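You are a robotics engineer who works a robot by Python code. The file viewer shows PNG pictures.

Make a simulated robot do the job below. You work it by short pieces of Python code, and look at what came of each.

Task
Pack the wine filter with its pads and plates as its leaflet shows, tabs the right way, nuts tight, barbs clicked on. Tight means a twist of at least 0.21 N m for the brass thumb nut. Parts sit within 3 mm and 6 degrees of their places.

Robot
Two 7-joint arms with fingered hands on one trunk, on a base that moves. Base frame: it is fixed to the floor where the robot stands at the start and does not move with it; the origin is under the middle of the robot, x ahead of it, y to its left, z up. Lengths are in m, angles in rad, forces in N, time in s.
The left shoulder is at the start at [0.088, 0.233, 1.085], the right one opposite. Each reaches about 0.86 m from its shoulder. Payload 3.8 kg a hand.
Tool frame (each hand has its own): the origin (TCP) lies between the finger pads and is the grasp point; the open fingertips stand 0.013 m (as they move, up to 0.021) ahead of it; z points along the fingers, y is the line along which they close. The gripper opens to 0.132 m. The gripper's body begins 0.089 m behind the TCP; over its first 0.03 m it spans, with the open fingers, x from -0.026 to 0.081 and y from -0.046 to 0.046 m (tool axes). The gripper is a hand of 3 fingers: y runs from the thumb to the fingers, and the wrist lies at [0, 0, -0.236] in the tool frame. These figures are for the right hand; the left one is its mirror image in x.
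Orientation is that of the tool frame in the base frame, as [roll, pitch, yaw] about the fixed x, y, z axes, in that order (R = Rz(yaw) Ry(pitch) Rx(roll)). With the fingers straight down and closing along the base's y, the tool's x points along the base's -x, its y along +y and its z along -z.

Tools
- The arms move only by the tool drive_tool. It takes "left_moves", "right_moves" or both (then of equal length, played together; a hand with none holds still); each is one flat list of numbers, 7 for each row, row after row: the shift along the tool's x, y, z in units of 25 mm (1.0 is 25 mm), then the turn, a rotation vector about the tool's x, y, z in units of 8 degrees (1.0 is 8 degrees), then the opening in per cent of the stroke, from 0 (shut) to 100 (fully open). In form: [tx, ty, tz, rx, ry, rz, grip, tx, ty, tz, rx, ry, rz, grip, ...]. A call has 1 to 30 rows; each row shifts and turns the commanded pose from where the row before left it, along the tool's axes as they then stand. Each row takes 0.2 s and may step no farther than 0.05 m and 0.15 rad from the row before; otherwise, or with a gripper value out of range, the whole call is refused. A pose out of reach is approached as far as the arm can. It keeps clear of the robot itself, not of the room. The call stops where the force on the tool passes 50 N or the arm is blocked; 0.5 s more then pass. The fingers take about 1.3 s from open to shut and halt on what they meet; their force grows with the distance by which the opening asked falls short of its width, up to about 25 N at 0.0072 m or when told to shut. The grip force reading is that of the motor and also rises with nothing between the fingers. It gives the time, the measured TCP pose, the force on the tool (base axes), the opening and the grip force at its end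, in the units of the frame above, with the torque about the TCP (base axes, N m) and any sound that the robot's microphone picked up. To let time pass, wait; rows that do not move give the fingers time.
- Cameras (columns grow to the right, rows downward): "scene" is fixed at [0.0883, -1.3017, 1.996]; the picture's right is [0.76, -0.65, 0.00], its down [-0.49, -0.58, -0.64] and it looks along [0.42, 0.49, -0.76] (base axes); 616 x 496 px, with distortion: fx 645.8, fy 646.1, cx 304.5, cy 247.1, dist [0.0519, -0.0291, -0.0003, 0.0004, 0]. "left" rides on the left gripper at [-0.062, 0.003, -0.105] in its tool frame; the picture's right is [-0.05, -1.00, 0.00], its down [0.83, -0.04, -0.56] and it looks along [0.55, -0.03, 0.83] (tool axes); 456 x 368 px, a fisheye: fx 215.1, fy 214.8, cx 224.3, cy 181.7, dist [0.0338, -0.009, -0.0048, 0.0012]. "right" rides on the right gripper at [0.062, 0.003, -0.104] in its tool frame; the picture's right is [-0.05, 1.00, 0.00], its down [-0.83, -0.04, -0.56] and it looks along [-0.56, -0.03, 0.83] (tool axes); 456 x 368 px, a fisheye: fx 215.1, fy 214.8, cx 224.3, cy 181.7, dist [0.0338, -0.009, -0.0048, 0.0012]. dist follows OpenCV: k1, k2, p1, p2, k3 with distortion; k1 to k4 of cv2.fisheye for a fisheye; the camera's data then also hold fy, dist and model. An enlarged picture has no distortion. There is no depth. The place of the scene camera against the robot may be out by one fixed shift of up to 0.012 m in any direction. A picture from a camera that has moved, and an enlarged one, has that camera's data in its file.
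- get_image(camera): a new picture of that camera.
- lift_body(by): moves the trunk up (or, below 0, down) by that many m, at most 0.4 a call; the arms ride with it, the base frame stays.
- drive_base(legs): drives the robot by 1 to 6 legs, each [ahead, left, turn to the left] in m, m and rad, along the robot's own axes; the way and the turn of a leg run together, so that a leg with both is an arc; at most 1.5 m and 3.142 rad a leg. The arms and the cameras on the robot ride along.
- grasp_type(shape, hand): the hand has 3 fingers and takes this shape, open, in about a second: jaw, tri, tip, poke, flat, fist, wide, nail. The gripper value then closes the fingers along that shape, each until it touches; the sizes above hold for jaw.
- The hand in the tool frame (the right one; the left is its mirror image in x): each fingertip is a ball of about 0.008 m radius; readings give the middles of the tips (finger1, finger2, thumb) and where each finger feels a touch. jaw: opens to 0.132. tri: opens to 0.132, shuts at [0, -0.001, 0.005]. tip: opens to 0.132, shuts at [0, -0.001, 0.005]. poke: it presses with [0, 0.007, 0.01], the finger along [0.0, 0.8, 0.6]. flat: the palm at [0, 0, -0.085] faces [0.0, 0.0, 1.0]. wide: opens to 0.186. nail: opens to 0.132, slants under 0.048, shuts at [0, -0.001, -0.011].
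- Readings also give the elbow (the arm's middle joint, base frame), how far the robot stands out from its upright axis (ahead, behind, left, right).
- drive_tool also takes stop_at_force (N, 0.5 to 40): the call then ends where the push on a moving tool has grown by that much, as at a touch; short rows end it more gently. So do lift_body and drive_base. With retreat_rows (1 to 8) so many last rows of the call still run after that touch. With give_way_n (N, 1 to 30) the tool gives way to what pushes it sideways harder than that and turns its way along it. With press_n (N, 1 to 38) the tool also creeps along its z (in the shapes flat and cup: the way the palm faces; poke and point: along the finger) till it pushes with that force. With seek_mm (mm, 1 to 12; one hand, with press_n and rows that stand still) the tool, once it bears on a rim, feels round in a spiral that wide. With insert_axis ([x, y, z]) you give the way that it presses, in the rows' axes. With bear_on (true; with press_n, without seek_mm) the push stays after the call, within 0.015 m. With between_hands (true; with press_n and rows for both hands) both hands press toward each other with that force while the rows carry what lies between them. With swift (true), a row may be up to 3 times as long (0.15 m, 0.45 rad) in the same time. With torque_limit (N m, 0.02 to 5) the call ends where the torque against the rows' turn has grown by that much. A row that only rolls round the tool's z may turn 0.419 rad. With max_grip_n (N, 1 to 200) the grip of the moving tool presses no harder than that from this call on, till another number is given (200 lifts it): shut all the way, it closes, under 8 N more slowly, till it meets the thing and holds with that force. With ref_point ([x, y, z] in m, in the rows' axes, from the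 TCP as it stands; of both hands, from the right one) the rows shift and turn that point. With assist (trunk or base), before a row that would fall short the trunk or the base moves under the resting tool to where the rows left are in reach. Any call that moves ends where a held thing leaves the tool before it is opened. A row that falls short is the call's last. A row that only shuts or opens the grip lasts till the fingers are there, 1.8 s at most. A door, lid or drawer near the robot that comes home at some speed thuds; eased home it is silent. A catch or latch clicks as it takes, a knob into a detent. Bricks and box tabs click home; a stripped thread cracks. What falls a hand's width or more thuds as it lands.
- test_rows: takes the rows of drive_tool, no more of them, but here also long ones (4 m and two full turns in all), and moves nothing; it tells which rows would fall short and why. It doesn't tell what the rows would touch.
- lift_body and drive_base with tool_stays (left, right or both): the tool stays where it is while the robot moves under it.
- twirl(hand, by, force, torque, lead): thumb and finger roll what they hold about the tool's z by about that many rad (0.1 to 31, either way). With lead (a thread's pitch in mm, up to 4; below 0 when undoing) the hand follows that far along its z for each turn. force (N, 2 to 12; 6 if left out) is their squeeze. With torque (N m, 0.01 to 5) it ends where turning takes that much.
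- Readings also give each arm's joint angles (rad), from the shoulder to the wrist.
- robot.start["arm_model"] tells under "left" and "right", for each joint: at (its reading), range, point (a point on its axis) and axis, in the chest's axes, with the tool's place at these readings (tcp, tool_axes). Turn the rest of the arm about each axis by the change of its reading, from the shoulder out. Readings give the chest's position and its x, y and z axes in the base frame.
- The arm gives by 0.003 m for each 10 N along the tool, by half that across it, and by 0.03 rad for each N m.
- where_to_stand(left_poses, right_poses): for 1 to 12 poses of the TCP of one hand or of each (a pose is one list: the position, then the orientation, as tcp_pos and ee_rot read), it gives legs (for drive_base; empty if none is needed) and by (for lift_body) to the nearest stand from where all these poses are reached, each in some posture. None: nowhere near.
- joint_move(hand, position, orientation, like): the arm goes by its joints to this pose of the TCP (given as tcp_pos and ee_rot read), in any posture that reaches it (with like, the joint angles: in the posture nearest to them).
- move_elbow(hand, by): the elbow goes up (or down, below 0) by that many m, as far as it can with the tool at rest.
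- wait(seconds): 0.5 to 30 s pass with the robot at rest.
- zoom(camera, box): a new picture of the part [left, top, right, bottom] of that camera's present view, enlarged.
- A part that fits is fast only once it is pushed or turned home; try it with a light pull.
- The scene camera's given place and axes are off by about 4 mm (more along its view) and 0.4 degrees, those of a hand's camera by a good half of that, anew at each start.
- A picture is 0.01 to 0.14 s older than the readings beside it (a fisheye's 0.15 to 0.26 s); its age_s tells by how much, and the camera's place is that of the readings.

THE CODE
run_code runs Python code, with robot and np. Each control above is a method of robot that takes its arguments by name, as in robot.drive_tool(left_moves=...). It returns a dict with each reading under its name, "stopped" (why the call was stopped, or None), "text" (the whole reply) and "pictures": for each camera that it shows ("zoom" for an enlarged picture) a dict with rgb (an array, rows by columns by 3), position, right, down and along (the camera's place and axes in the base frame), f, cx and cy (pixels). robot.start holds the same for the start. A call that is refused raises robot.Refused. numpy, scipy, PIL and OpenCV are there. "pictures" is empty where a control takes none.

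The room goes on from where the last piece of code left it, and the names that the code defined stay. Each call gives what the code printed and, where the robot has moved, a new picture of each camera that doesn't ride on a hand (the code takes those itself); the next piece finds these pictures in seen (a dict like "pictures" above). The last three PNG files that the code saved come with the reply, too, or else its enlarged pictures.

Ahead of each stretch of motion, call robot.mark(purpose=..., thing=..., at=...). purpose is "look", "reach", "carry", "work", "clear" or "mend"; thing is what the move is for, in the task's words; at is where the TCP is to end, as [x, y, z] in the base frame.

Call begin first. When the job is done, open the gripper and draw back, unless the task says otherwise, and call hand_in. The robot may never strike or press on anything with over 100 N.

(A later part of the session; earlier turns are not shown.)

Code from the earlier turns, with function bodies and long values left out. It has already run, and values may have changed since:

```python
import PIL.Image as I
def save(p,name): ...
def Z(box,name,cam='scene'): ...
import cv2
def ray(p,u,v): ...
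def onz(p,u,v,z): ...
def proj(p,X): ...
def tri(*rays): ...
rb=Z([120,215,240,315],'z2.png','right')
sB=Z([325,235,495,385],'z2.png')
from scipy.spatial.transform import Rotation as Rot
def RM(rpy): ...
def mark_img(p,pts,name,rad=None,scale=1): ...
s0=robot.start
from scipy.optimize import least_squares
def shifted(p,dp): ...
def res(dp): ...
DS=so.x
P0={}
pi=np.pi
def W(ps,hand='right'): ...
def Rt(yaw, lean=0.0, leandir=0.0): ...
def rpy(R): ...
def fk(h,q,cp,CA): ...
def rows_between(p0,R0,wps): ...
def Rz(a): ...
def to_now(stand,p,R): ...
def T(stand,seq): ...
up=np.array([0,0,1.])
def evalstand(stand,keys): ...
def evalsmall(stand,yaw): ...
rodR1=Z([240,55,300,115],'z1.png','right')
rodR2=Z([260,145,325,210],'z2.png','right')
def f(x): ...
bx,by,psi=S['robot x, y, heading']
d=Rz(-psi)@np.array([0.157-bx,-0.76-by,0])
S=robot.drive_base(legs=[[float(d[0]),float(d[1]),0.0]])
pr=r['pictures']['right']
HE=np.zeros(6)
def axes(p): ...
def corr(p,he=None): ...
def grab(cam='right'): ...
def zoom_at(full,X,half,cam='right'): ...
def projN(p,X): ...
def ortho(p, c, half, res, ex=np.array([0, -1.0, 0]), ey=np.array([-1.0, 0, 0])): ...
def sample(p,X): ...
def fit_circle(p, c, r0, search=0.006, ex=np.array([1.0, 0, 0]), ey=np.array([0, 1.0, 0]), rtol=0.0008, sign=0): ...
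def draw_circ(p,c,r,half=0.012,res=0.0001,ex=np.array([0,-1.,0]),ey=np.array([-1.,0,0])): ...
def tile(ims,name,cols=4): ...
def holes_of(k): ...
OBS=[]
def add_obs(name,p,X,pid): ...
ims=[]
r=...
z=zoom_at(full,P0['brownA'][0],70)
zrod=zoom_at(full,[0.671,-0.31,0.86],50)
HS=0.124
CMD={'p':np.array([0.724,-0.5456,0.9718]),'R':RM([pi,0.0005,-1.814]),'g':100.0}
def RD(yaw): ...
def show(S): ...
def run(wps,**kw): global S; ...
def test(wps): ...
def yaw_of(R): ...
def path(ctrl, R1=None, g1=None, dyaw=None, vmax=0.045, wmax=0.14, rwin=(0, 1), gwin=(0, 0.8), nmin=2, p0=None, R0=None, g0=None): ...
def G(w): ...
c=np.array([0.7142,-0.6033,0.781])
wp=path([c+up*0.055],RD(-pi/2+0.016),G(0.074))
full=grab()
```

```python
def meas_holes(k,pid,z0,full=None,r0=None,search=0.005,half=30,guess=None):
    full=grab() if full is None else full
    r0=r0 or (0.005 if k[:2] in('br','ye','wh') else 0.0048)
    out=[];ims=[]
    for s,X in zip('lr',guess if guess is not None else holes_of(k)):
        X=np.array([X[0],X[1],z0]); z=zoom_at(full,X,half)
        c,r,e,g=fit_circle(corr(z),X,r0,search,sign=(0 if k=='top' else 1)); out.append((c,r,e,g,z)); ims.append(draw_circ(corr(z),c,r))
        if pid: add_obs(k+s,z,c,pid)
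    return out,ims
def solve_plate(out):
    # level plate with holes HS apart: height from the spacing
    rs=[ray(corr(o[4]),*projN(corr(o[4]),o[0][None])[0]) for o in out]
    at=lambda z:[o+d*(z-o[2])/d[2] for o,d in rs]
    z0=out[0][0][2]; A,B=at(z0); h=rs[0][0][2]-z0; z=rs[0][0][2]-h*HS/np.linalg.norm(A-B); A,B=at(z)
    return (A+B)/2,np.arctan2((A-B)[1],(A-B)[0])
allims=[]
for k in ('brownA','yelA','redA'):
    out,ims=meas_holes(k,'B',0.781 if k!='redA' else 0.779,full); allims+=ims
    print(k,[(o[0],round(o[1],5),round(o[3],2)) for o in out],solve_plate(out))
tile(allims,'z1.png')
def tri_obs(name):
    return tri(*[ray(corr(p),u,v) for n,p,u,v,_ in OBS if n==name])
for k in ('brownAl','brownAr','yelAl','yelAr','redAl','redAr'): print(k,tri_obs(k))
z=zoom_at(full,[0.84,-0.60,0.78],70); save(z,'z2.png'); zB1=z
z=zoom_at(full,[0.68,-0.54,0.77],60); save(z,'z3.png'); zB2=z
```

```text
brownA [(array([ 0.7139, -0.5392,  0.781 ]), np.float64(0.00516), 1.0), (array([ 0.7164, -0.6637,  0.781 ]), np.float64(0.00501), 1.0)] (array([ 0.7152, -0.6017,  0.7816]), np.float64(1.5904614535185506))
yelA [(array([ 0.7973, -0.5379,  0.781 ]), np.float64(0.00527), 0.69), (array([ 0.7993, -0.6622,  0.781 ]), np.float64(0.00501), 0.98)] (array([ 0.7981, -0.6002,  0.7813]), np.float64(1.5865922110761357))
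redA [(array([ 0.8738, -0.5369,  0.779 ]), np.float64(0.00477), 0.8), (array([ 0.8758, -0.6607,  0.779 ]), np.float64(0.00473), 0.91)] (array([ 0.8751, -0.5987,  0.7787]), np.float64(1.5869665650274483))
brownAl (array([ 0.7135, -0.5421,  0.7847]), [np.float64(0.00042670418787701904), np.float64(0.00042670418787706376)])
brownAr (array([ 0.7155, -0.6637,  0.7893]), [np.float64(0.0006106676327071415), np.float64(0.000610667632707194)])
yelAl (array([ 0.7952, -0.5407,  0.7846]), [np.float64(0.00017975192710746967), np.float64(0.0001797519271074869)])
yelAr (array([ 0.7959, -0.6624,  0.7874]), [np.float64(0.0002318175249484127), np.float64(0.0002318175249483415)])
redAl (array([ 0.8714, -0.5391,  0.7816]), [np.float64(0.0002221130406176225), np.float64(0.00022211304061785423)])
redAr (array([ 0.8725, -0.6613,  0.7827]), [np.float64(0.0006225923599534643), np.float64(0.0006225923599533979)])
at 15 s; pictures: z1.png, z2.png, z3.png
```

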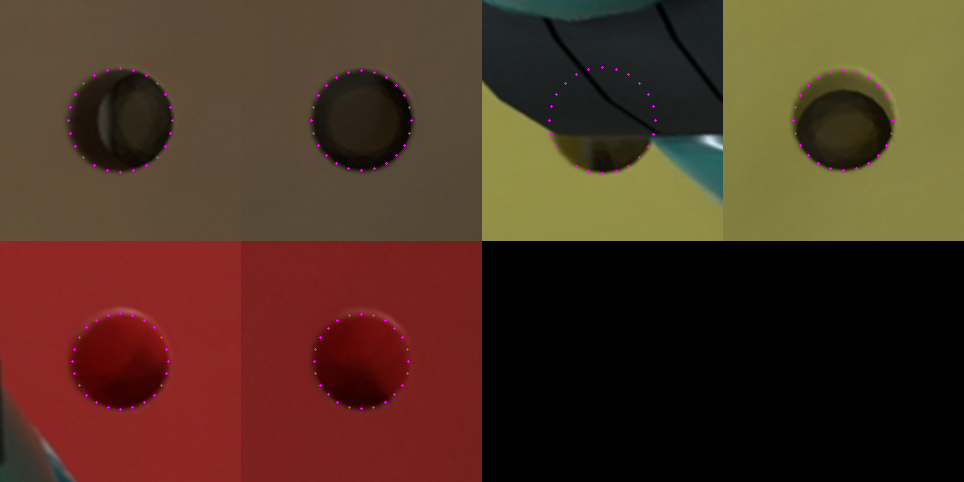

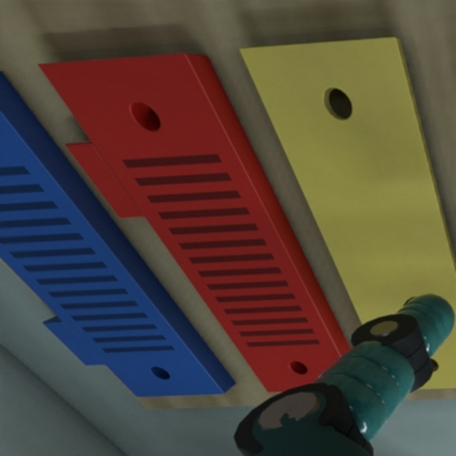

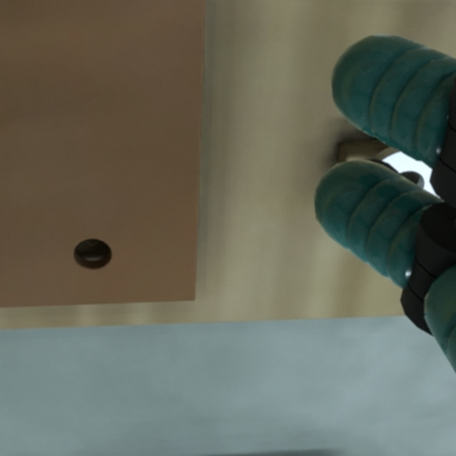

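```python
c=np.array([0.7143,-0.6034,0.0]); R=RD(-pi/2+0.019)
robot.mark(purpose='reach',thing='first brown pad',at=[0.714,-0.603,0.784])
wp=path([c+up*0.792],R,G(0.064),vmax=0.02)
run(wp)
full=grab(); save(full,'r.png')
z=zoom_at(full,c+up*0.78,110); save(z,'z1.png')
```

```text
t 16.1 stop None | tcp [ 0.7129 -0.6009  0.7916] err mm [-1.4  2.5 -0.4] rot err [-0.0019 -0.0036 -0.0032] | F [0.0, 0.2, -0.4] M [0.01, -0.02, -0.01] gap 0.0639 gf 0.1
   q [-0.363, 1.311, 0.738, 2.122, 1.431, -1.571, -1.548] elbow [0.6981, -0.9006, 1.0303] tips [[0.0122, 0.0399, 0.005], [-0.0118, 0.0404, 0.0046], [0.0006, -0.0414, 0.0038]] chest [0.1656, -0.7208, 1.0764]
   > right joints allow a turn about the tool's z of: [4.538, -1.396]
at 16 s; pictures: scene, r.png, z1.png
```

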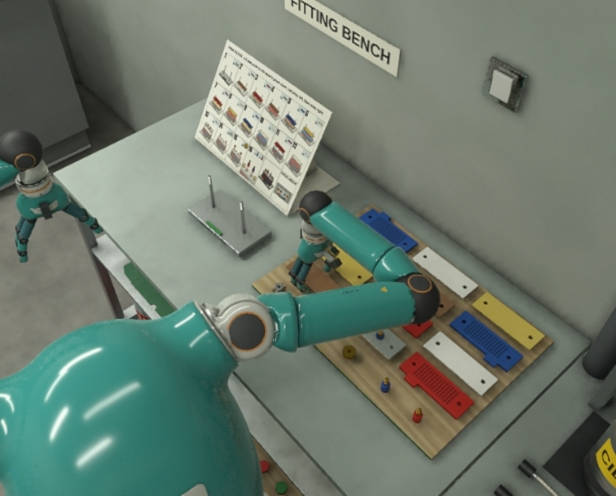

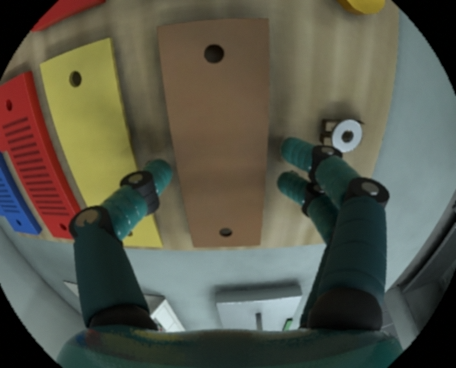

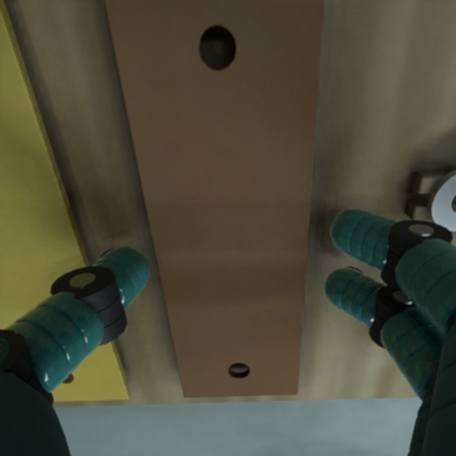

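```python
out,ims=meas_holes('brownA','C',0.7814,full,half=34); print([(o[0],round(o[1],5),round(o[3],2)) for o in out],solve_plate(out))
def down_rows(dzs,dxy=(0,0)):
    p=CMD['p'].copy()+[dxy[0],dxy[1],0];w=[]
    for dz in dzs: p=p-up*dz; w.append((p.copy(),CMD['R'],CMD['g']))
    return w
Rk=CMD['R']; pk=CMD['p'].copy()
run(down_rows([0.003,0.002]+[0.001]*10,(0.0005,0)),stop_at_force=2.0)
full=grab(); z=zoom_at(full,c+up*0.78,110); save(z,'z1.png')
```

```text
[(array([ 0.7135, -0.5399,  0.7814]), np.float64(0.00511), 0.9), (array([ 0.7155, -0.6635,  0.7814]), np.float64(0.00496), 1.0)] (array([ 0.7145, -0.6015,  0.781 ]), np.float64(1.5866357554340553))
t 18.2 stop stopped in row 8 (right hand): the force on the tool changed by as much as was asked; the commanded pose now lies on the row's line, as far along as the tool got | tcp [ 0.7138 -0.6016  0.784 ] err mm [0. 0. 0.] rot err [0. 0. 0.] | F [0.3, -0.2, 0.0] M [0.03, -0.04, -0.01] gap 0.0643 gf 0.1
   q [-0.361, 1.306, 0.716, 2.117, 1.415, -1.553, -1.553] elbow [0.6924, -0.902, 1.0325] tips [[0.0122, 0.0399, 0.005], [-0.0118, 0.0404, 0.0046], [-0.0002, -0.0424, 0.0039]] chest [0.1655, -0.7208, 1.0764]
   > right joints allow a turn about the tool's z of: [4.538, -1.396]
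   > stopped in row 8 (right hand): the force on the tool changed by as much as was asked; the commanded pose now lies on the row's line, as far along as the tool got
at 18 s; pictures: scene, z1.png
```

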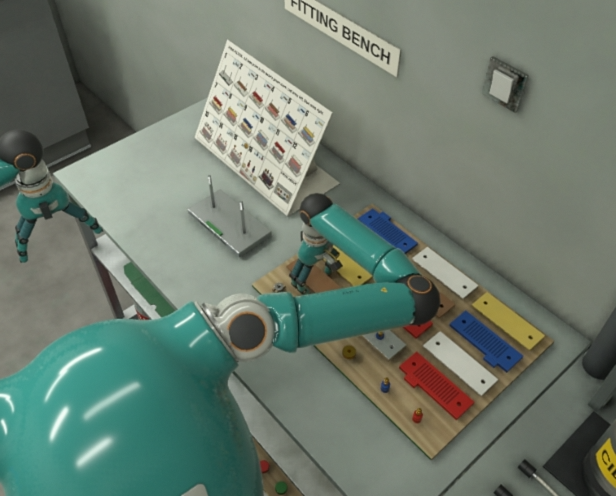

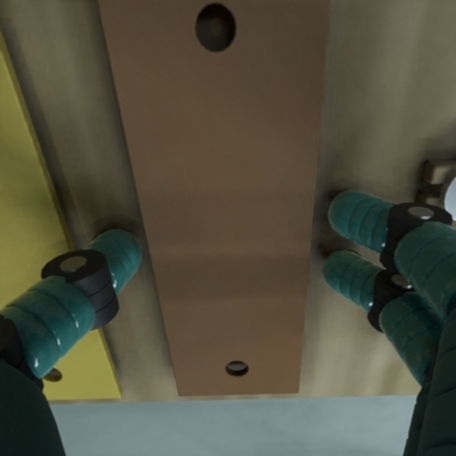

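```python
CMD['R']=Rk
CMD['p']=np.array([pk[0]+0.0005,pk[1],0.7838])
robot.mark(purpose='reach',thing='first brown pad',at=[0.714,-0.603,0.784])
run([(CMD['p'],CMD['R'],0.0)],max_grip_n=10)
full=grab(); z=zoom_at(full,c+up*0.78,110); save(z,'z1.png')
out,ims=meas_holes('brownA',None,0.7814,full,half=34); print([(o[0],round(o[1],5),round(o[3],2)) for o in out],solve_plate(out))
```

```text
t 19.6 stop None | tcp [ 0.7136 -0.6016  0.7842] err mm [-1.2  1.8  0.4] rot err [-0.0019 -0.0036 -0.0022] | F [-0.8, -0.7, 1.2] M [0.0, 0.03, -0.01] gap 0.0507 gf 10.3
   q [-0.361, 1.307, 0.716, 2.119, 1.417, -1.553, -1.553] elbow [0.6924, -0.902, 1.0325] tips [[0.0126, 0.0344, 0.0041], [-0.0122, 0.034, 0.0046], [0.0006, -0.0337, 0.0049]] chest [0.1655, -0.7208, 1.0764]
   > right_mean force: [0.06, 0.01, 0.3]
   > right_touch: [[0.0114, 0.0282, 0.0056], [-0.0119, 0.0272, 0.006], [0.0002, -0.0282, 0.0041]]
   > right joints allow a turn about the tool's z of: [4.538, -1.396]
[(array([ 0.7116, -0.5395,  0.7814]), np.float64(0.00521), 0.98), (array([ 0.7141, -0.6649,  0.7814]), np.float64(0.00503), 1.0)] (array([ 0.7129, -0.603 ,  0.7827]), np.float64(1.5905868547436461))
at 20 s; pictures: scene, z1.png
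```

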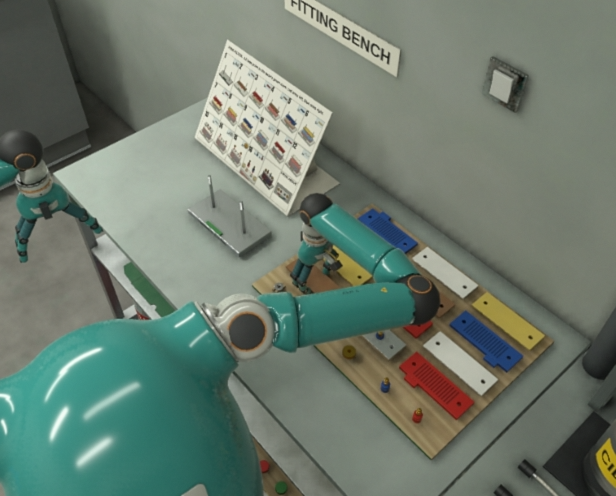

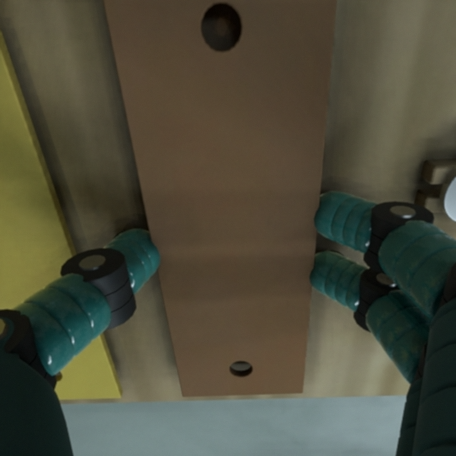

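```python
def fit_plate(pics,c,Rm,r0,L=0.160,Wd=0.056,tab=False,rng=(0.003,0.0012,0.0006)):
    # c,Rm: middle and axes (x long, z up) of the top face; pics: corrected pictures, sharpest first
    c=np.array(c,float)
    pts=[];nrm=[];kind=[]
    for x in np.r_[np.linspace(-0.075,-0.028,14),np.linspace(0.028,0.075,14)]:
        for s in (1,-1):
            if tab and 0.015<abs(x)<0.06: continue
            pts.append([x,s*Wd/2,0]);nrm.append([0,s,0]);kind.append(0)
    for y in np.linspace(-0.023,0.023,12):
        for s in (1,-1): pts.append([s*L/2,y,0]);nrm.append([s,0,0]);kind.append(1)
    for s in (1,-1):
        for t in np.linspace(0,2*pi,24,endpoint=False):
            pts.append([s*HS/2+r0*np.cos(t),r0*np.sin(t),0]);nrm.append([np.cos(t),np.sin(t),0]);kind.append(2)
    pts=np.array(pts,float);nrm=np.array(nrm,float);kind=np.array(kind)
    ex=np.zeros(3)
    for rg in rng:
        X=c+pts@Rm.T;N=nrm@Rm.T;ss=np.arange(-rg,rg,0.00003);D=np.full((len(pts),3),np.nan);done=np.zeros(len(pts),bool)
        for p in pics:
            uv=projN(p,X);h,w=p['rgb'].shape[:2];ok=(~done)&(uv[:,0]>14)&(uv[:,0]<w-14)&(uv[:,1]>14)&(uv[:,1]<h-14)
            if not ok.any(): continue
            V=sample(p,X[ok][:,None,:]+N[ok][:,None,:]*ss[None,:,None]);V=cv2.GaussianBlur(V,(31,1),sigmaX=5)
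            g=np.linalg.norm(np.gradient(V,axis=1),axis=2);E=X[ok]+N[ok]*ss[g.argmax(1)][:,None]
            D[ok]=E-p['position'];done|=ok
        o=np.array(pics[0]['position']);ok=done
        def rs(q):
            R2=Rm@Rot.from_rotvec(q[3:6]).as_matrix();c2=c+q[:3]
            ol=(o-c2)@R2;dl=D[ok]@R2;P=ol+dl*(-ol[2]/dl[:,2:]);k=kind[ok];pp=pts[ok]
            e=((P-pp)*nrm[ok]).sum(1)
            hc=np.c_[np.sign(pp[:,0])*HS/2,0*pp[:,0],0*pp[:,0]]
            e=np.where(k==2,np.linalg.norm(P-hc,axis=1)-r0,e)
            return np.r_[e-q[6:9][k],q[6:9]*0.3]
        so=least_squares(rs,np.zeros(9),loss='cauchy',f_scale=0.00012,x_scale=[1e-3]*3+[1e-2]*3+[1e-3]*3)
        c=c+so.x[:3];Rm=Rm@Rot.from_rotvec(so.x[3:6]).as_matrix();ex=so.x[6:9]
    return c,Rm,float(np.median(np.abs(so.fun))),float((np.abs(so.fun)<0.0002).mean()),ex
def tool_pose(S): return np.array(S['right_tcp_pos']),RM(S['right_ee_rot'])
def inhand(k,ct=None,Rt_=None,name='z1.png'):
    # pose of the held part's top face in the tool frame
    tp,TR=tool_pose(S); r0=0.005 if k[:2] in('br','ye','wh') else 0.0048
    ct=np.array([0,0,0.003]) if ct is None else ct; Rt_=np.diag([1.,-1,-1]) if Rt_ is None else Rt_
    c=tp+TR@ct;Rm=TR@Rt_;full=grab()
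    pics=[corr(zoom_at(full,c+Rm[:,0]*s*0.064,h)) for s,h in((1,62),(-1,48))]+[corr(zoom_at(full,c+Rm[:,0]*0.015,112))]
    c,Rm,e,g,ex=fit_plate(pics,c,Rm,r0,tab=k[:2] in('re','bl'))
    ct=TR.T@(c-tp);Rt_=TR.T@Rm
    print('in hand',k,'centre mm',np.round(ct*1000,2),'rot',np.round(Rot.from_matrix(Rt_@np.diag([1.,-1,-1])).as_rotvec(),4),'fit',round(e*1000,3),round(g,2),np.round(ex*1000,2))
    return ct,Rt_,pics,full
ct,Rt_,pics,full=inhand('brownA')
# rods
ims=[]
for nm,p,X in (('Rt',rodR1,[0.674,-0.3698,0.895]),('Lt',rodR2,[0.6677,-0.246,0.895]),('Rt',zrod,[0.674,-0.3698,0.895]),('Lt',zrod,[0.6677,-0.246,0.895])):
    cc,r,e,g=fit_circle(corr(p),X,0.003,0.005,rtol=0.0006,sign=-1); print(nm,cc,r,g); ims.append(draw_circ(corr(p),cc,r,0.01)); add_obs(nm,p,cc,'A' if p is zrod else 'A0')
tile(ims,'z1.png')
print(tri_obs('Rt'),tri_obs('Lt'))
```

```text
in hand brownA centre mm [1.4  0.78 1.6 ] rot [-0.0072 -0.0033 -0.0031] fit 0.039 0.95 [-0.17 -0.12  0.06]
Rt [ 0.6742 -0.3698  0.895 ] 0.002951235985701903 1.0
Lt [ 0.6677 -0.2466  0.895 ] 0.0030034635136539376 1.0
Rt [ 0.6741 -0.3718  0.895 ] 0.00303313649955709 0.9222222222222223
Lt [ 0.6672 -0.2473  0.895 ] 0.0030101197517975217 0.7333333333333333
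(array([ 0.6738, -0.3693,  0.8931]), [np.float64(6.019740979605444e-05), np.float64(6.019740979628948e-05)]) (array([ 0.6673, -0.2457,  0.8942]), [np.float64(0.0002569597648039083), np.float64(0.0002569597648036633)])
at 20 s; pictures: z1.png
```

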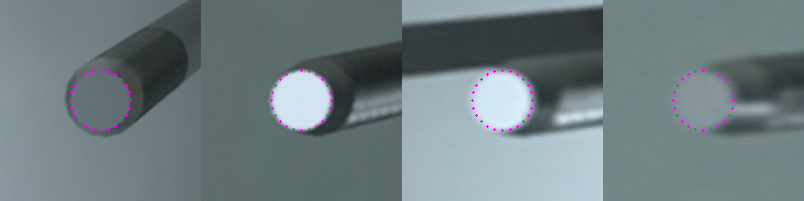

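```python
RODR=np.array([0.674,-0.3695,0.8938]);RODL=np.array([0.6675,-0.2458,0.8938])
def target(ct,Rt_,ztop,sgn):
    d=RODL-RODR;a=np.arctan2(d[1],d[0])+(0 if sgn>0 else pi)
    TR=Rz(a)@Rt_.T; cc=(RODL+RODR)/2; cc=np.array([cc[0],cc[1],ztop])
    return cc-TR@ct,TR
tp,TR=target(ct,Rt_,0.904,-1)
OFF=np.array([-0.0009,0.002,0.0]); ROFF=np.array([-0.001,-0.002,-0.001])
tpc=tp-OFF; TRc=Rot.from_rotvec(-ROFF).as_matrix()@TR
p=CMD['p']
wp=path([p+up*0.07,[0.69,-0.49,0.922],tpc+[0,-0.015,0.016],tpc],TRc,rwin=(0.1,0.8))
print(len(wp),test(wp))
robot.mark(purpose='carry',thing='first brown pad',at=[0.671,-0.308,0.81])
run(wp)
ct,Rt_,pics,full=inhand('brownA',ct,Rt_)
save(full,'r.png')
z=zoom_at(full,RODR,26); save(z,'z1.png')
sc=grab('scene'); z=zoom_at(shifted(sc,DS),(RODR+RODL)/2,45,'scene'); save(z,'z2.png')
```

```text
11 every row is in reach
right fingertips at the last pose, as now bent (base frame): [[0.639, -0.321, 0.9], [0.638, -0.297, 0.9], [0.706, -0.305, 0.902]]
t 22.4 stop None | tcp [ 0.671  -0.3085  0.9067] err mm [-1.3 -0.3  1.1] rot err [ 0.0004 -0.0043  0.0004] | F [-0.7, -0.3, -0.3] M [0.01, 0.02, 0.02] gap 0.0506 gf 9.7
   q [-0.625, 2.513, 0.799, 1.243, 2.232, -1.278, -1.646] elbow [0.6384, -0.5964, 1.2139] tips [[0.0114, 0.0338, 0.0058], [-0.0122, 0.034, 0.0046], [-0.0006, -0.0352, 0.0038]] chest [0.1644, -0.72, 1.0759]
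   > right_touch: [[0.0108, 0.0273, 0.0046], [-0.0117, 0.0281, 0.0048], [0.0002, -0.0281, 0.0034]]
   > right joints allow a turn about the tool's z of: [4.712, -1.396]
in hand brownA centre mm [ 0.18 -0.09  2.58] rot [ 0.0016 -0.0021 -0.0023] fit 0.023 0.92 [-0.05  0.1   0.04]
at 22 s; pictures: scene, r.png, z1.png, z2.png
```

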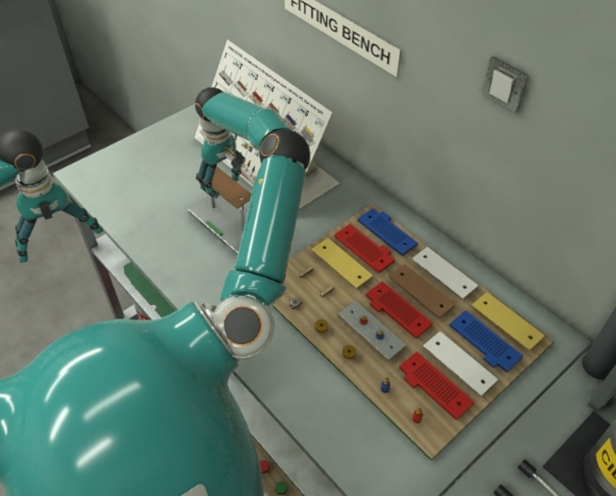

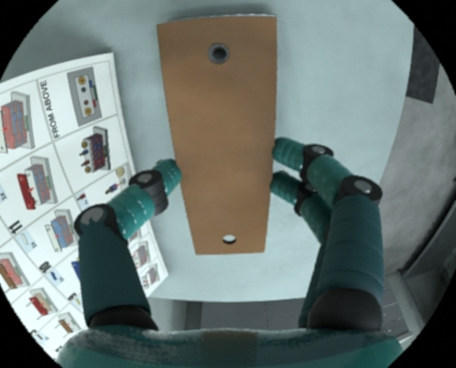

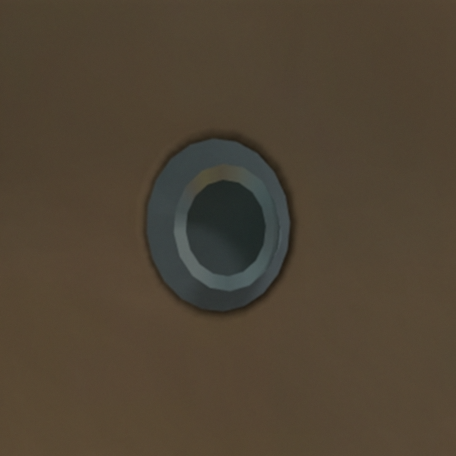

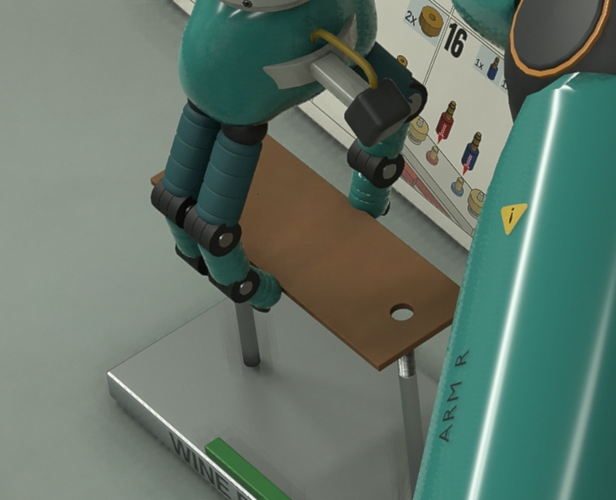

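```python
def cam_in_tool(S,p):
    tp,TR=tool_pose(S); return TR.T@(np.array(p['position'])-tp),Rot.from_matrix(TR.T@axes(p)).as_rotvec()
print(cam_in_tool(S,full)); print(cam_in_tool(s0,rb))
def align(ct,Rt_,full,sgn,name='z1.png'):
    tp,TR=tool_pose(S); c=tp+TR@ct; Rm=TR@Rt_
    hn=c+Rm[:,0]*HS/2; hf=c-Rm[:,0]*HS/2
    rn,rf=(RODL,RODR) if sgn>0 else (RODR,RODL)
    z=corr(zoom_at(full,hn,26))
    cc,r,e,g=fit_circle(z,[hn[0],hn[1],rn[2]],0.003,0.0022,rtol=0.0004)
    tile([draw_circ(z,cc,r,0.008,0.00004)],name)
    d=rf-rn; dn=cc-hn; df=cc+d/np.linalg.norm(d)*HS-hf
    print('rod seen',cc,round(r*1000,2),round(g,2),'| near off mm',np.round(dn*1000,2),'far off mm',np.round(df*1000,2))
    dyaw=np.arctan2(d[1],d[0])-np.arctan2((hf-hn)[1],(hf-hn)[0]); dyaw=(dyaw+pi)%(2*pi)-pi
    dd=(dn+df)/2; dd[2]=0
    return dd,dyaw,g,cc
dd,dyaw,g,cc=align(ct,Rt_,full,-1); print(dd,dyaw)
fl=grab('left'); print(proj(fl,RODR),proj(fl,RODL)); save(Z([400,50,456,130],'z2.png','left'),'z2.png')
```

```text
(array([ 0.0617,  0.0027, -0.1046]), array([-0.4501, -0.4747,  1.5709]))
(array([ 0.0623,  0.0045, -0.1032]), array([-0.4531, -0.4768,  1.5708]))
rod seen [ 0.6741 -0.3707  0.8938] 2.94 1.0 | near off mm [ -0.29  -0.12 -10.31] far off mm [ -0.2   -0.11 -10.32]
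[-0.0002 -0.0001  0.    ] -0.0006662583471896966
[462.1969 116.5403] [466.3668  46.5333]
at 22 s; pictures: z1.png, z2.png
```

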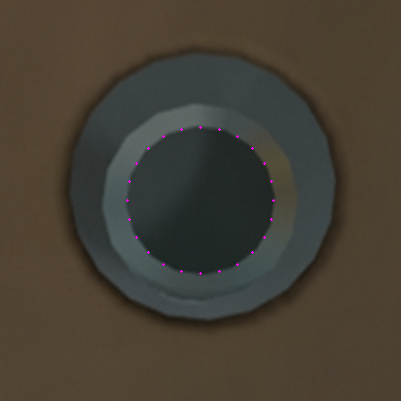

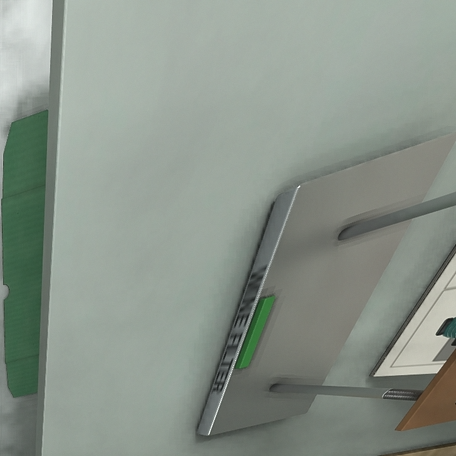

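```python
p=CMD['p']+dd; R1=Rz(dyaw)@CMD['R']
zs=[0.9025,0.899,0.895,0.890,0.87,0.85,0.83,0.815,0.8085]
wp=[(np.array([p[0],p[1],z]),R1,0.0) for z in zs]
print(test(wp))
robot.mark(purpose='carry',thing='first brown pad',at=[0.671,-0.308,0.809])
run(wp,stop_at_force=6)
full=grab(); save(full,'r.png')
sc=grab('scene'); z=zoom_at(shifted(sc,DS),(RODR+RODL)/2-up*0.04,45,'scene'); save(z,'z1.png')
Z([400,50,456,130],'z2.png','left');
```

```text
every row is in reach
right fingertips at the last pose, as now bent (base frame): [[0.639, -0.321, 0.802], [0.637, -0.297, 0.803], [0.707, -0.306, 0.805]]
t 26.9 stop None | tcp [ 0.6722 -0.3077  0.8092] err mm [0.1 0.6 0.7] rot err [-0.0015 -0.0064 -0.0019] | F [0.1, 0.0, 0.5] M [0.02, 0.04, -0.02] gap 0.0506 gf 10.1
   q [-0.869, 2.552, 0.859, 1.25, 2.187, -1.075, -1.627] elbow [0.64, -0.5768, 1.1742] tips [[0.0114, 0.0338, 0.0058], [-0.0122, 0.034, 0.0046], [-0.0001, -0.034, 0.0041]] chest [0.1647, -0.7219, 1.0772]
   > right_touch: [[0.0115, 0.0277, 0.0058], [-0.012, 0.0275, 0.0048], [0.0, -0.0279, 0.0041]]
   > right joints allow a turn about the tool's z of: [4.538, -1.396]
at 27 s; pictures: scene, r.png, z1.png, z2.png
```

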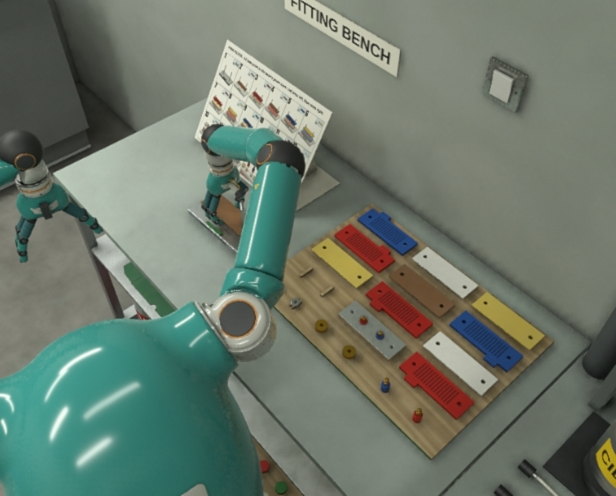

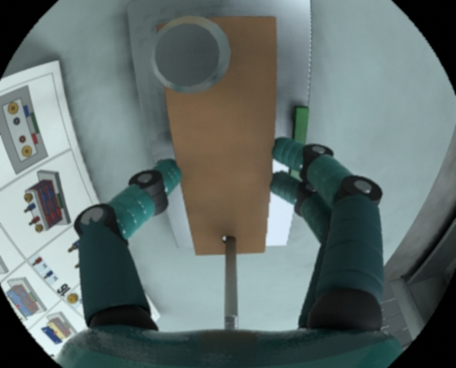

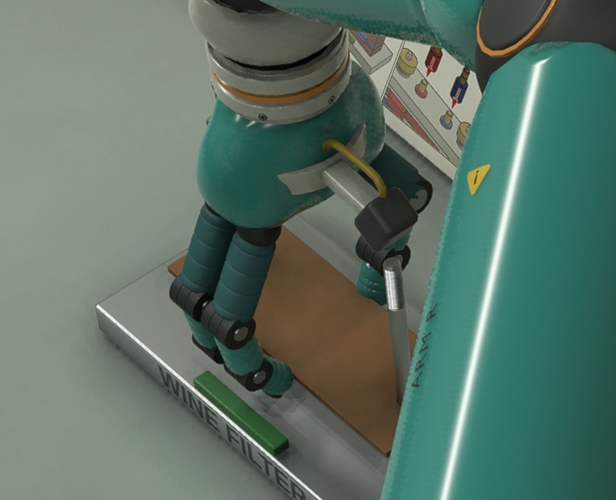

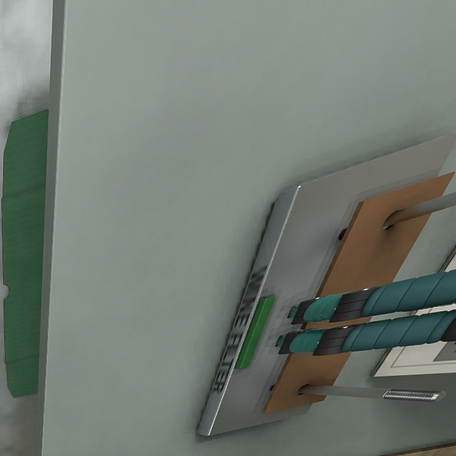

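```python
I.fromarray(ortho(shifted(sB,DS),[0.8067,-0.7868,0.779],(0.1,0.06),0.00025)).save('z2.png')
robot.mark(purpose='clear',thing='first brown pad',at=[0.672,-0.34,0.92])
run([(CMD['p'],CMD['R'],G(0.064))])
Z([400,50,456,130],'z1.png','left');
p=CMD['p']; c=np.array([0.8062,-0.7868,0.0])
wp=path([p+[0.002,-0.03,0.115],[0.76,-0.55,0.915],c+[0,0.02,0.86],c+up*0.825],RD(pi/2+0.017),G(0.066),dyaw=-pi-0.037,rwin=(0.13,0.97),wmax=0.149)
print(len(wp))
for i in range(0,len(wp),3): print(wp[i][0],round(yaw_of(wp[i][1]),2))
```

```text
t 28.1 stop None | tcp [ 0.6722 -0.3076  0.8093] err mm [0.1 0.7 0.8] rot err [-0.0015 -0.0064 -0.0019] | F [0.9, -1.0, 0.9] M [-0.01, -0.02, -0.03] gap 0.0636 gf 0.0
   q [-0.869, 2.552, 0.859, 1.25, 2.187, -1.075, -1.627] elbow [0.64, -0.5768, 1.1742] tips [[0.0116, 0.0403, 0.0063], [-0.0129, 0.0399, 0.0056], [-0.0001, -0.0403, 0.0044]] chest [0.1647, -0.7219, 1.0772]
   > right_mean force: [0.11, 0.18, -0.1]
   > right joints allow a turn about the tool's z of: [4.538, -1.396]
28
[ 0.6722 -0.3106  0.8171] -1.52
[ 0.6761 -0.3326  0.8744] -1.52
[ 0.6929 -0.3827  0.9124] -1.93
[ 0.717  -0.444   0.9193] -2.36
[ 0.7407 -0.506   0.9151] -2.79
[ 0.761  -0.5688  0.9069] 3.06
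[ 0.7772 -0.6319  0.8939] 2.62
[ 0.7907 -0.6949  0.8773] 2.19
[ 0.8025 -0.7556  0.8533] 1.76
[ 0.8062 -0.7868  0.825 ] 1.59
at 28 s; pictures: scene, z2.png, z1.png
```

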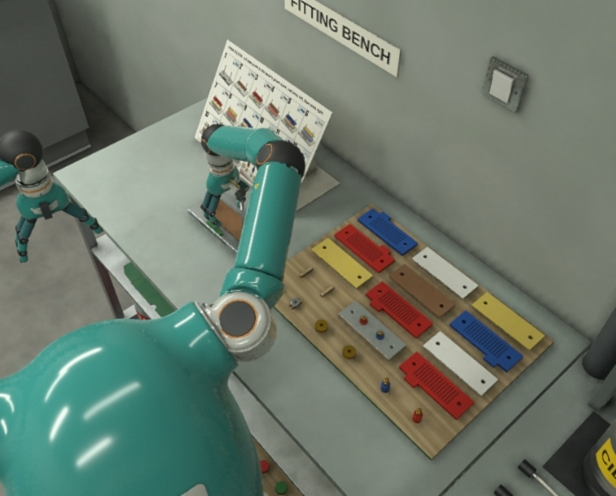

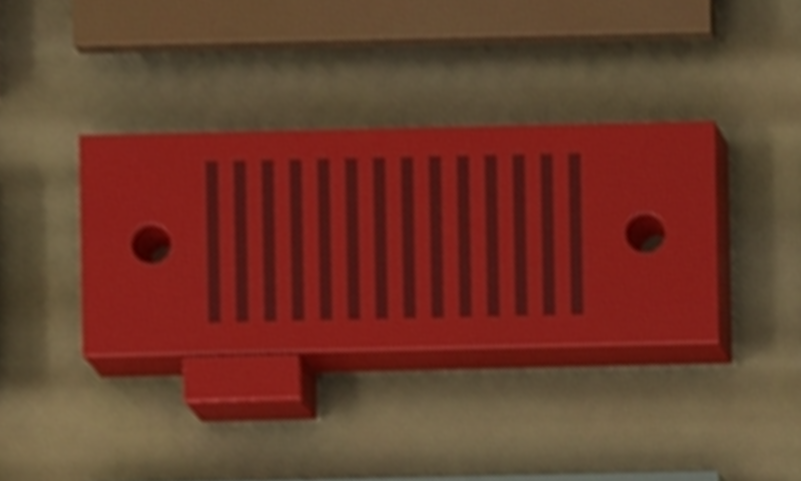

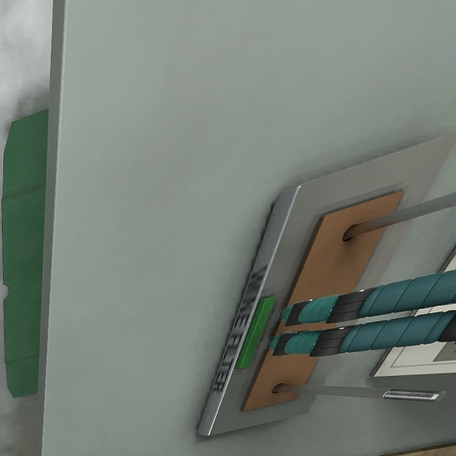

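```python
RC=(RODR+RODL)/2*[1,1,0]
def cyc(k,ypick,yplace,ystart):
    c=P0[k][0]*[1,1,0]; m=(c+RC)/2+up*0.92
    seq=[(RC+up*0.92,ystart),(c+up*0.85,ypick),(c+up*0.783,ypick),(c+up*0.86,ypick),(m,(ypick+yplace)/2),(RC+up*0.92,yplace),(RC+up*0.81,yplace)]
    if ystart!=-pi/2: seq=[(RC+up*0.92,-pi/2),(RC+up*0.92,-pi)]+seq
    return test([(p,RD(y+0.03),50) for p,y in seq]).split('\n')[0][:200]
A_,B_=-pi/2,-3*pi/2
for k,a,b,s in (('redB',A_,A_,A_),('brownB',A_,A_,A_),('bluA',A_,B_,A_),('yelC',B_,B_,B_),('redC',B_,B_,B_),('yelA',B_,B_,B_),('bluC',B_,B_,B_),('whC',B_,B_,B_),('redA',B_,A_,B_),('whB',A_,A_,A_),('top',A_,A_,A_)):
    print(k,cyc(k,a,b,s))
```

```text
redB every row is in reach
brownB every row is in reach
bluA every row is in reach
yelC every row is in reach
redC every row is in reach
yelA every row is in reach
bluC every row is in reach
whC every row is in reach
redA every row is in reach
whB every row is in reach
top every row is in reach
at 28 s; pictures: scene
```

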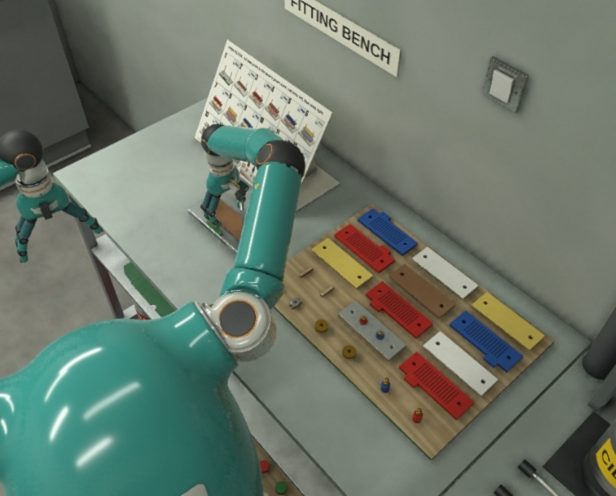

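```python
# nominal mount of the right camera in the tool frame
MNT_p=np.array([0.062,0.003,-0.104]); MNT_R=Rot.from_rotvec([-0.4515,-0.4758,1.5709]).as_matrix()
M0=np.array([[-0.05,1.0,0.0],[-0.83,-0.04,-0.56],[-0.56,-0.03,0.83]]).T
MS=[]
def log_mount(full): MS.append(np.r_[cam_in_tool(S,full)])
def leave_rods(c,R,g,zh=0.808,**kw):
    p=CMD['p']; c=np.array([c[0],c[1],0.0])
    return path([np.array([p[0]+0.001,p[1]-0.025,0.925]),[0.70,-0.43,0.92],c*0.85+RC*0.15+up*(zh+0.05),c+up*(zh+0.03),c+up*zh],R,g,rwin=(0.2,0.9),**kw)
wp=leave_rods([0.8065,-0.7868],RD(-pi/2+0.017),G(0.061))
print(len(wp),test(wp).split('\n')[0]); print(np.array([w[0] for w in wp]))
robot.mark(purpose='reach',thing='first red plate',at=[0.8065,-0.787,0.783])
run(wp)
full=grab(); log_mount(full); save(full,'r.png')
out,ims=meas_holes('redB','D',0.779,full,half=34); print([(o[0],round(o[1],5),round(o[3],2)) for o in out],solve_plate(out)); tile(ims,'z1.png')
z=zoom_at(full,P0['redB'][0],110); save(z,'z2.png')
```

```text
16 every row is in reach
[[ 0.6722 -0.3119  0.8251]
 [ 0.6729 -0.3201  0.8579]
 [ 0.6759 -0.3381  0.896 ]
 [ 0.6835 -0.3703  0.921 ]
 [ 0.6948 -0.4108  0.9197]
 [ 0.7066 -0.4511  0.9138]
 [ 0.7185 -0.4911  0.9061]
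 [ 0.7305 -0.5309  0.8979]
 [ 0.7425 -0.5706  0.8894]
 [ 0.7545 -0.6104  0.8807]
 [ 0.7665 -0.6501  0.872 ]
 [ 0.7784 -0.6898  0.863 ]
 [ 0.7901 -0.7294  0.8536]
 [ 0.8012 -0.768   0.8405]
 [ 0.8062 -0.7856  0.8206]
 [ 0.8065 -0.7868  0.808 ]]
t 31.7 stop None | tcp [ 0.8061 -0.786   0.8087] err mm [-0.4  0.8  0.7] rot err [-0.002   0.0016  0.0008] | F [1.3, -0.4, 0.0] M [0.01, 0.02, -0.01] gap 0.0614 gf 0.0
   q [-0.679, 0.942, 1.129, 1.911, 1.436, -1.644, -2.196] elbow [0.6114, -1.0125, 1.0307] tips [[0.0124, 0.0384, 0.0055], [-0.0116, 0.0389, 0.0056], [-0.0001, -0.0401, 0.004]] chest [0.1657, -0.7214, 1.0749]
   > right joints allow a turn about the tool's z of: [5.236, -0.698]
[(array([ 0.8068, -0.7244,  0.779 ]), np.float64(0.00505), 0.88), (array([ 0.8086, -0.8471,  0.779 ]), np.float64(0.00437), 1.0)] (array([ 0.8078, -0.7851,  0.7776]), np.float64(1.5852051100546742))
at 32 s; pictures: scene, r.png, z1.png, z2.png
```

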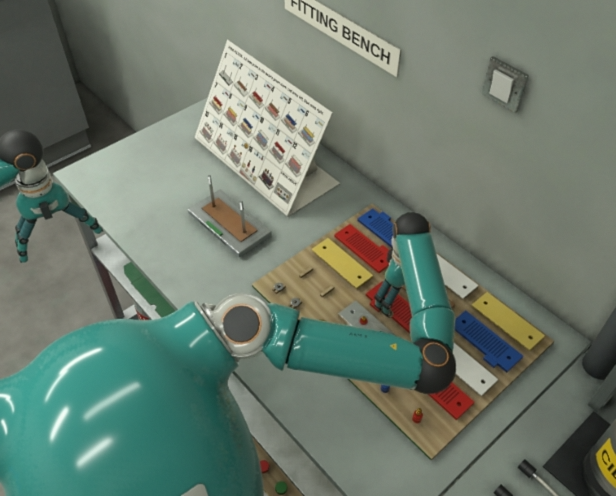

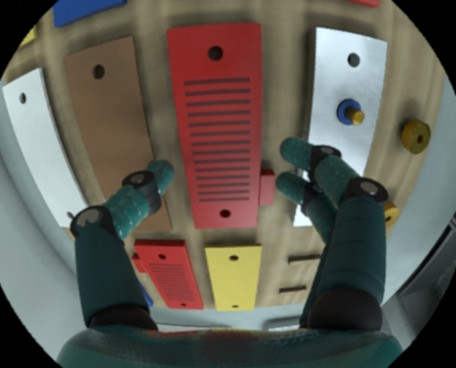

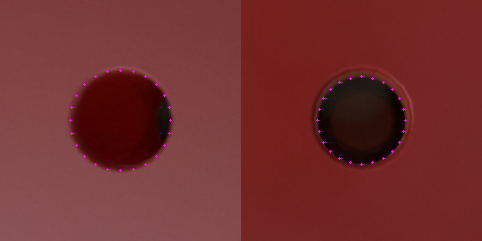

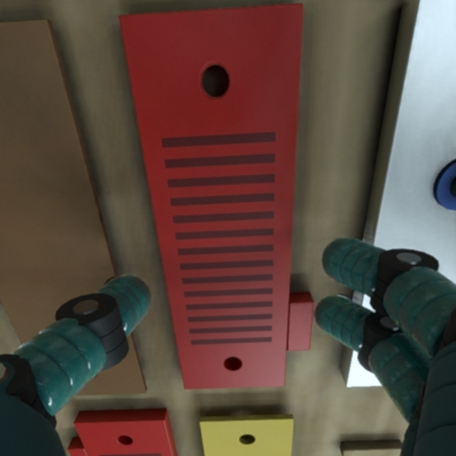

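```python
MS+= [np.array([0.0617,0.0027,-0.1046,-0.4501,-0.4747,1.5709]),np.array([0.0623,0.0045,-0.1032,-0.4531,-0.4768,1.5708])]
print(np.array(MS))
U,_,Vt=np.linalg.svd(M0); print(Rot.from_matrix(U@Vt).as_rotvec())
def mount():
    m=np.mean(MS,0); return np.array([0.062,0.003,-0.1042]),Rot.from_rotvec(m[3:]).as_matrix()
def nom(p):
    mp,mR=mount(); q=dict(p); q['position']=CMD['p']+CMD['R']@mp; q['right'],q['down'],q['along']=(CMD['R']@mR).T; return q
def fit_plate(pics,c,Rm,r0,L=0.160,Wd=0.056,tab=False,rng=(0.003,0.0012,0.0006),holes=True):
    c=np.array(c,float);pts=[];nrm=[];kind=[]
    xs=np.r_[np.linspace(-0.076,-0.06,7),np.linspace(0.06,0.076,7),np.linspace(0.022,0.056,8),np.linspace(-0.056,-0.034,5)]
    for x in xs:
        for s in (1,-1): pts.append([x,s*Wd/2,0]);nrm.append([0,s,0]);kind.append(0)
    for y in np.linspace(-0.023,0.023,14):
        for s in (1,-1): pts.append([s*L/2,y,0]);nrm.append([s,0,0]);kind.append(1)
    if holes:
      for s in (1,-1):
        for t in np.linspace(0,2*pi,20,endpoint=False):
            pts.append([s*HS/2+r0*np.cos(t),r0*np.sin(t),0]);nrm.append([np.cos(t),np.sin(t),0]);kind.append(2)
    pts=np.array(pts,float);nrm=np.array(nrm,float);kind=np.array(kind)
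    for rg in rng:
        X=c+pts@Rm.T;N=nrm@Rm.T;ss=np.arange(-rg,rg,0.00003);D=np.full((len(pts),3),np.nan);done=np.zeros(len(pts),bool)
        for p in pics:
            uv=projN(p,X);h,w=p['rgb'].shape[:2];ok=(~done)&(uv[:,0]>12)&(uv[:,0]<w-12)&(uv[:,1]>12)&(uv[:,1]<h-12)
            if not ok.any(): continue
            V=sample(p,X[ok][:,None,:]+N[ok][:,None,:]*ss[None,:,None]);V=cv2.GaussianBlur(V,(31,1),sigmaX=5)
            g=np.linalg.norm(np.gradient(V,axis=1),axis=2);E=X[ok]+N[ok]*ss[g.argmax(1)][:,None]
            D[ok]=E-p['position'];done|=ok
        o=np.array(pics[0]['position']);ok=done
        def rs(q):
            R2=Rm@Rot.from_rotvec(q[3:6]).as_matrix();c2=c+q[:3]
            ol=(o-c2)@R2;dl=D[ok]@R2;P=ol+dl*(-ol[2]/dl[:,2:]);k=kind[ok];pp=pts[ok]
            e=((P-pp)*nrm[ok]).sum(1)
            hc=np.c_[np.sign(pp[:,0])*HS/2,0*pp[:,0],0*pp[:,0]]
            e=np.where(k==2,np.linalg.norm(P-hc,axis=1)-r0-q[6],e)
            return np.r_[e,q[6]*0.3]
        so=least_squares(rs,np.zeros(7),loss='cauchy',f_scale=0.00012 if rg<0.002 else 0.0004,x_scale=[1e-3]*3+[1e-2]*3+[1e-3])
        c=c+so.x[:3];Rm=Rm@Rot.from_rotvec(so.x[3:6]).as_matrix()
    return c,Rm,float(np.median(np.abs(so.fun))),float((np.abs(so.fun)<0.0002).mean()),int(done.sum())
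def ispad(k): return k[:2] in('br','ye','wh')
def see_plate(k,c,Rm,full=None,rng=(0.004,0.002,0.001,0.0006)):
    full=nom(grab()) if full is None else nom(full)
    pics=[nom(zoom_at(full,c+Rm[:,0]*s*0.064,h)) for s,h in((1,66),(-1,48))]+[nom(zoom_at(full,c+Rm[:,0]*0.015,112))]
    c,Rm,e,g,n=fit_plate(pics,c,Rm,0.005,holes=ispad(k),rng=rng)
    ct=CMD['R'].T@(c-CMD['p']);Rt_=CMD['R'].T@Rm
    print(k,'at',c,'yaw',round(yaw_of(Rm),4),'| in tool mm',np.round(ct*1000,2),'rot',np.round(Rot.from_matrix(Rt_@np.diag([1.,-1,-1])).as_rotvec(),4),'fit',round(e*1000,3),round(g,2),n)
    return c,Rm,ct,Rt_,pics
def outline(p,c,Rm,name):
    im=np.ascontiguousarray(np.asarray(p['rgb']).astype('uint8')).copy()
    P=[[x,s*0.028,0] for x in np.linspace(-0.08,0.08,17) for s in(1,-1)]+[[s*0.08,y,0] for y in np.linspace(-0.028,0.028,7) for s in(1,-1)]+[[s*0.062+0.005*np.cos(t),0.005*np.sin(t),0] for s in(1,-1) for t in np.arange(8)*pi/4]
    for u,v in projN(p,c+np.array(P)@Rm.T): cv2.circle(im,(int(round(u)),int(round(v))),1,(0,255,255),-1)
    I.fromarray(im).save(name)
c,Rm,ct,Rt_,pics=see_plate('redB',np.array([0.8075,-0.786,0.7785]),Rz(-pi/2+0.016),full)
outline(pics[2],c,Rm,'z1.png')
I.fromarray(ortho(pics[2],[c[0]+0.03,c[1]-0.02,0.7814],(0.06,0.04),0.0002)).save('z2.png')
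out,ims=meas_holes('brownB',None,0.7814,full,half=34); print([(o[0],round(o[1],5),round(o[3],2)) for o in out],solve_plate(out))
```

```text
[[ 0.0601  0.0035 -0.1047 -0.4515 -0.4743  1.5718]
 [ 0.0617  0.0027 -0.1046 -0.4501 -0.4747  1.5709]
 [ 0.0623  0.0045 -0.1032 -0.4531 -0.4768  1.5708]]
[-0.4553 -0.4806  1.568 ]
redB at [ 0.809  -0.7878  0.7758] yaw -1.5554 | in tool mm [ 1.   -2.51 32.23] rot [-0.0015 -0.0069  0.0016] fit 0.031 0.89 82
[(array([ 0.8861, -0.7279,  0.7814]), np.float64(0.00511), 0.64), (array([ 0.8843, -0.8459,  0.7814]), np.float64(0.00494), 1.0)] (array([ 0.8894, -0.7839,  0.7747]), np.float64(1.5555361467975835))
at 32 s; pictures: z1.png, z2.png
```

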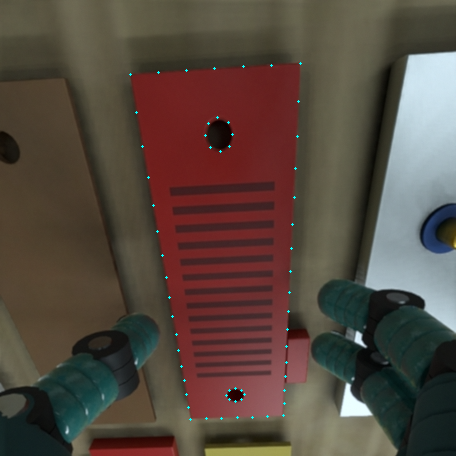

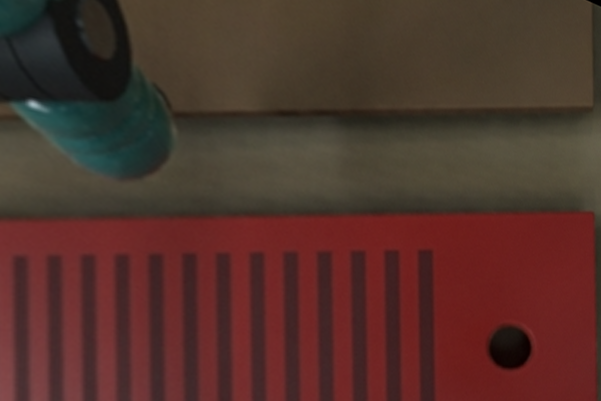

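```python
def run2(wps,**kw):
    # a guarded move: after a stop keep my own heading and line, take only the height reached
    p0=CMD['p'].copy(); S_=run(wps,**kw)
    if S_['stopped']:
        z=S_['right_tcp_pos'][2]; CMD['p']=np.array([wps[-1][0][0],wps[-1][0][1],z]); CMD['R']=wps[-1][1]
    return S_
def descend(c,yaw,g,zs,f=2.0):
    R=RD(yaw); wp=[(np.array([c[0],c[1],z]),R,g) for z in zs]
    return run2(wp,stop_at_force=f)
robot.mark(purpose='reach',thing='first red plate',at=[0.8087,-0.788,0.783])
descend([0.8087,-0.7878],-1.5554,G(0.057),[0.798,0.790,0.7865,0.785,0.784,0.783,0.782,0.781,0.780,0.779])
full=grab(); log_mount(full); z=zoom_at(full,c,110); save(z,'z1.png')
```

```text
t 34.2 stop stopped in row 8 (right hand): the force on the tool changed by as much as was asked; the commanded pose now lies on the row's line, as far along as the tool got | tcp [ 0.8093 -0.7863  0.7836] err mm [0. 0. 0.] rot err [0. 0. 0.] | F [-0.7, -1.0, 1.0] M [-0.04, 0.03, 0.01] gap 0.057 gf 0.1
   q [-0.654, 0.929, 1.058, 1.89, 1.395, -1.595, -2.213] elbow [0.6119, -1.0131, 1.0179] tips [[0.011, 0.0352, 0.0048], [-0.0125, 0.0376, 0.0049], [-0.0005, -0.0375, 0.0041]] chest [0.1656, -0.7215, 1.0749]
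   > right_touch: [[0.0092, 0.0374, 0.0151], -, -]
   > right joints allow a turn about the tool's z of: [5.236, -0.698]
   > stopped in row 8 (right hand): the force on the tool changed by as much as was asked; the commanded pose now lies on the row's line, as far along as the tool got
at 34 s; pictures: scene, z1.png
```

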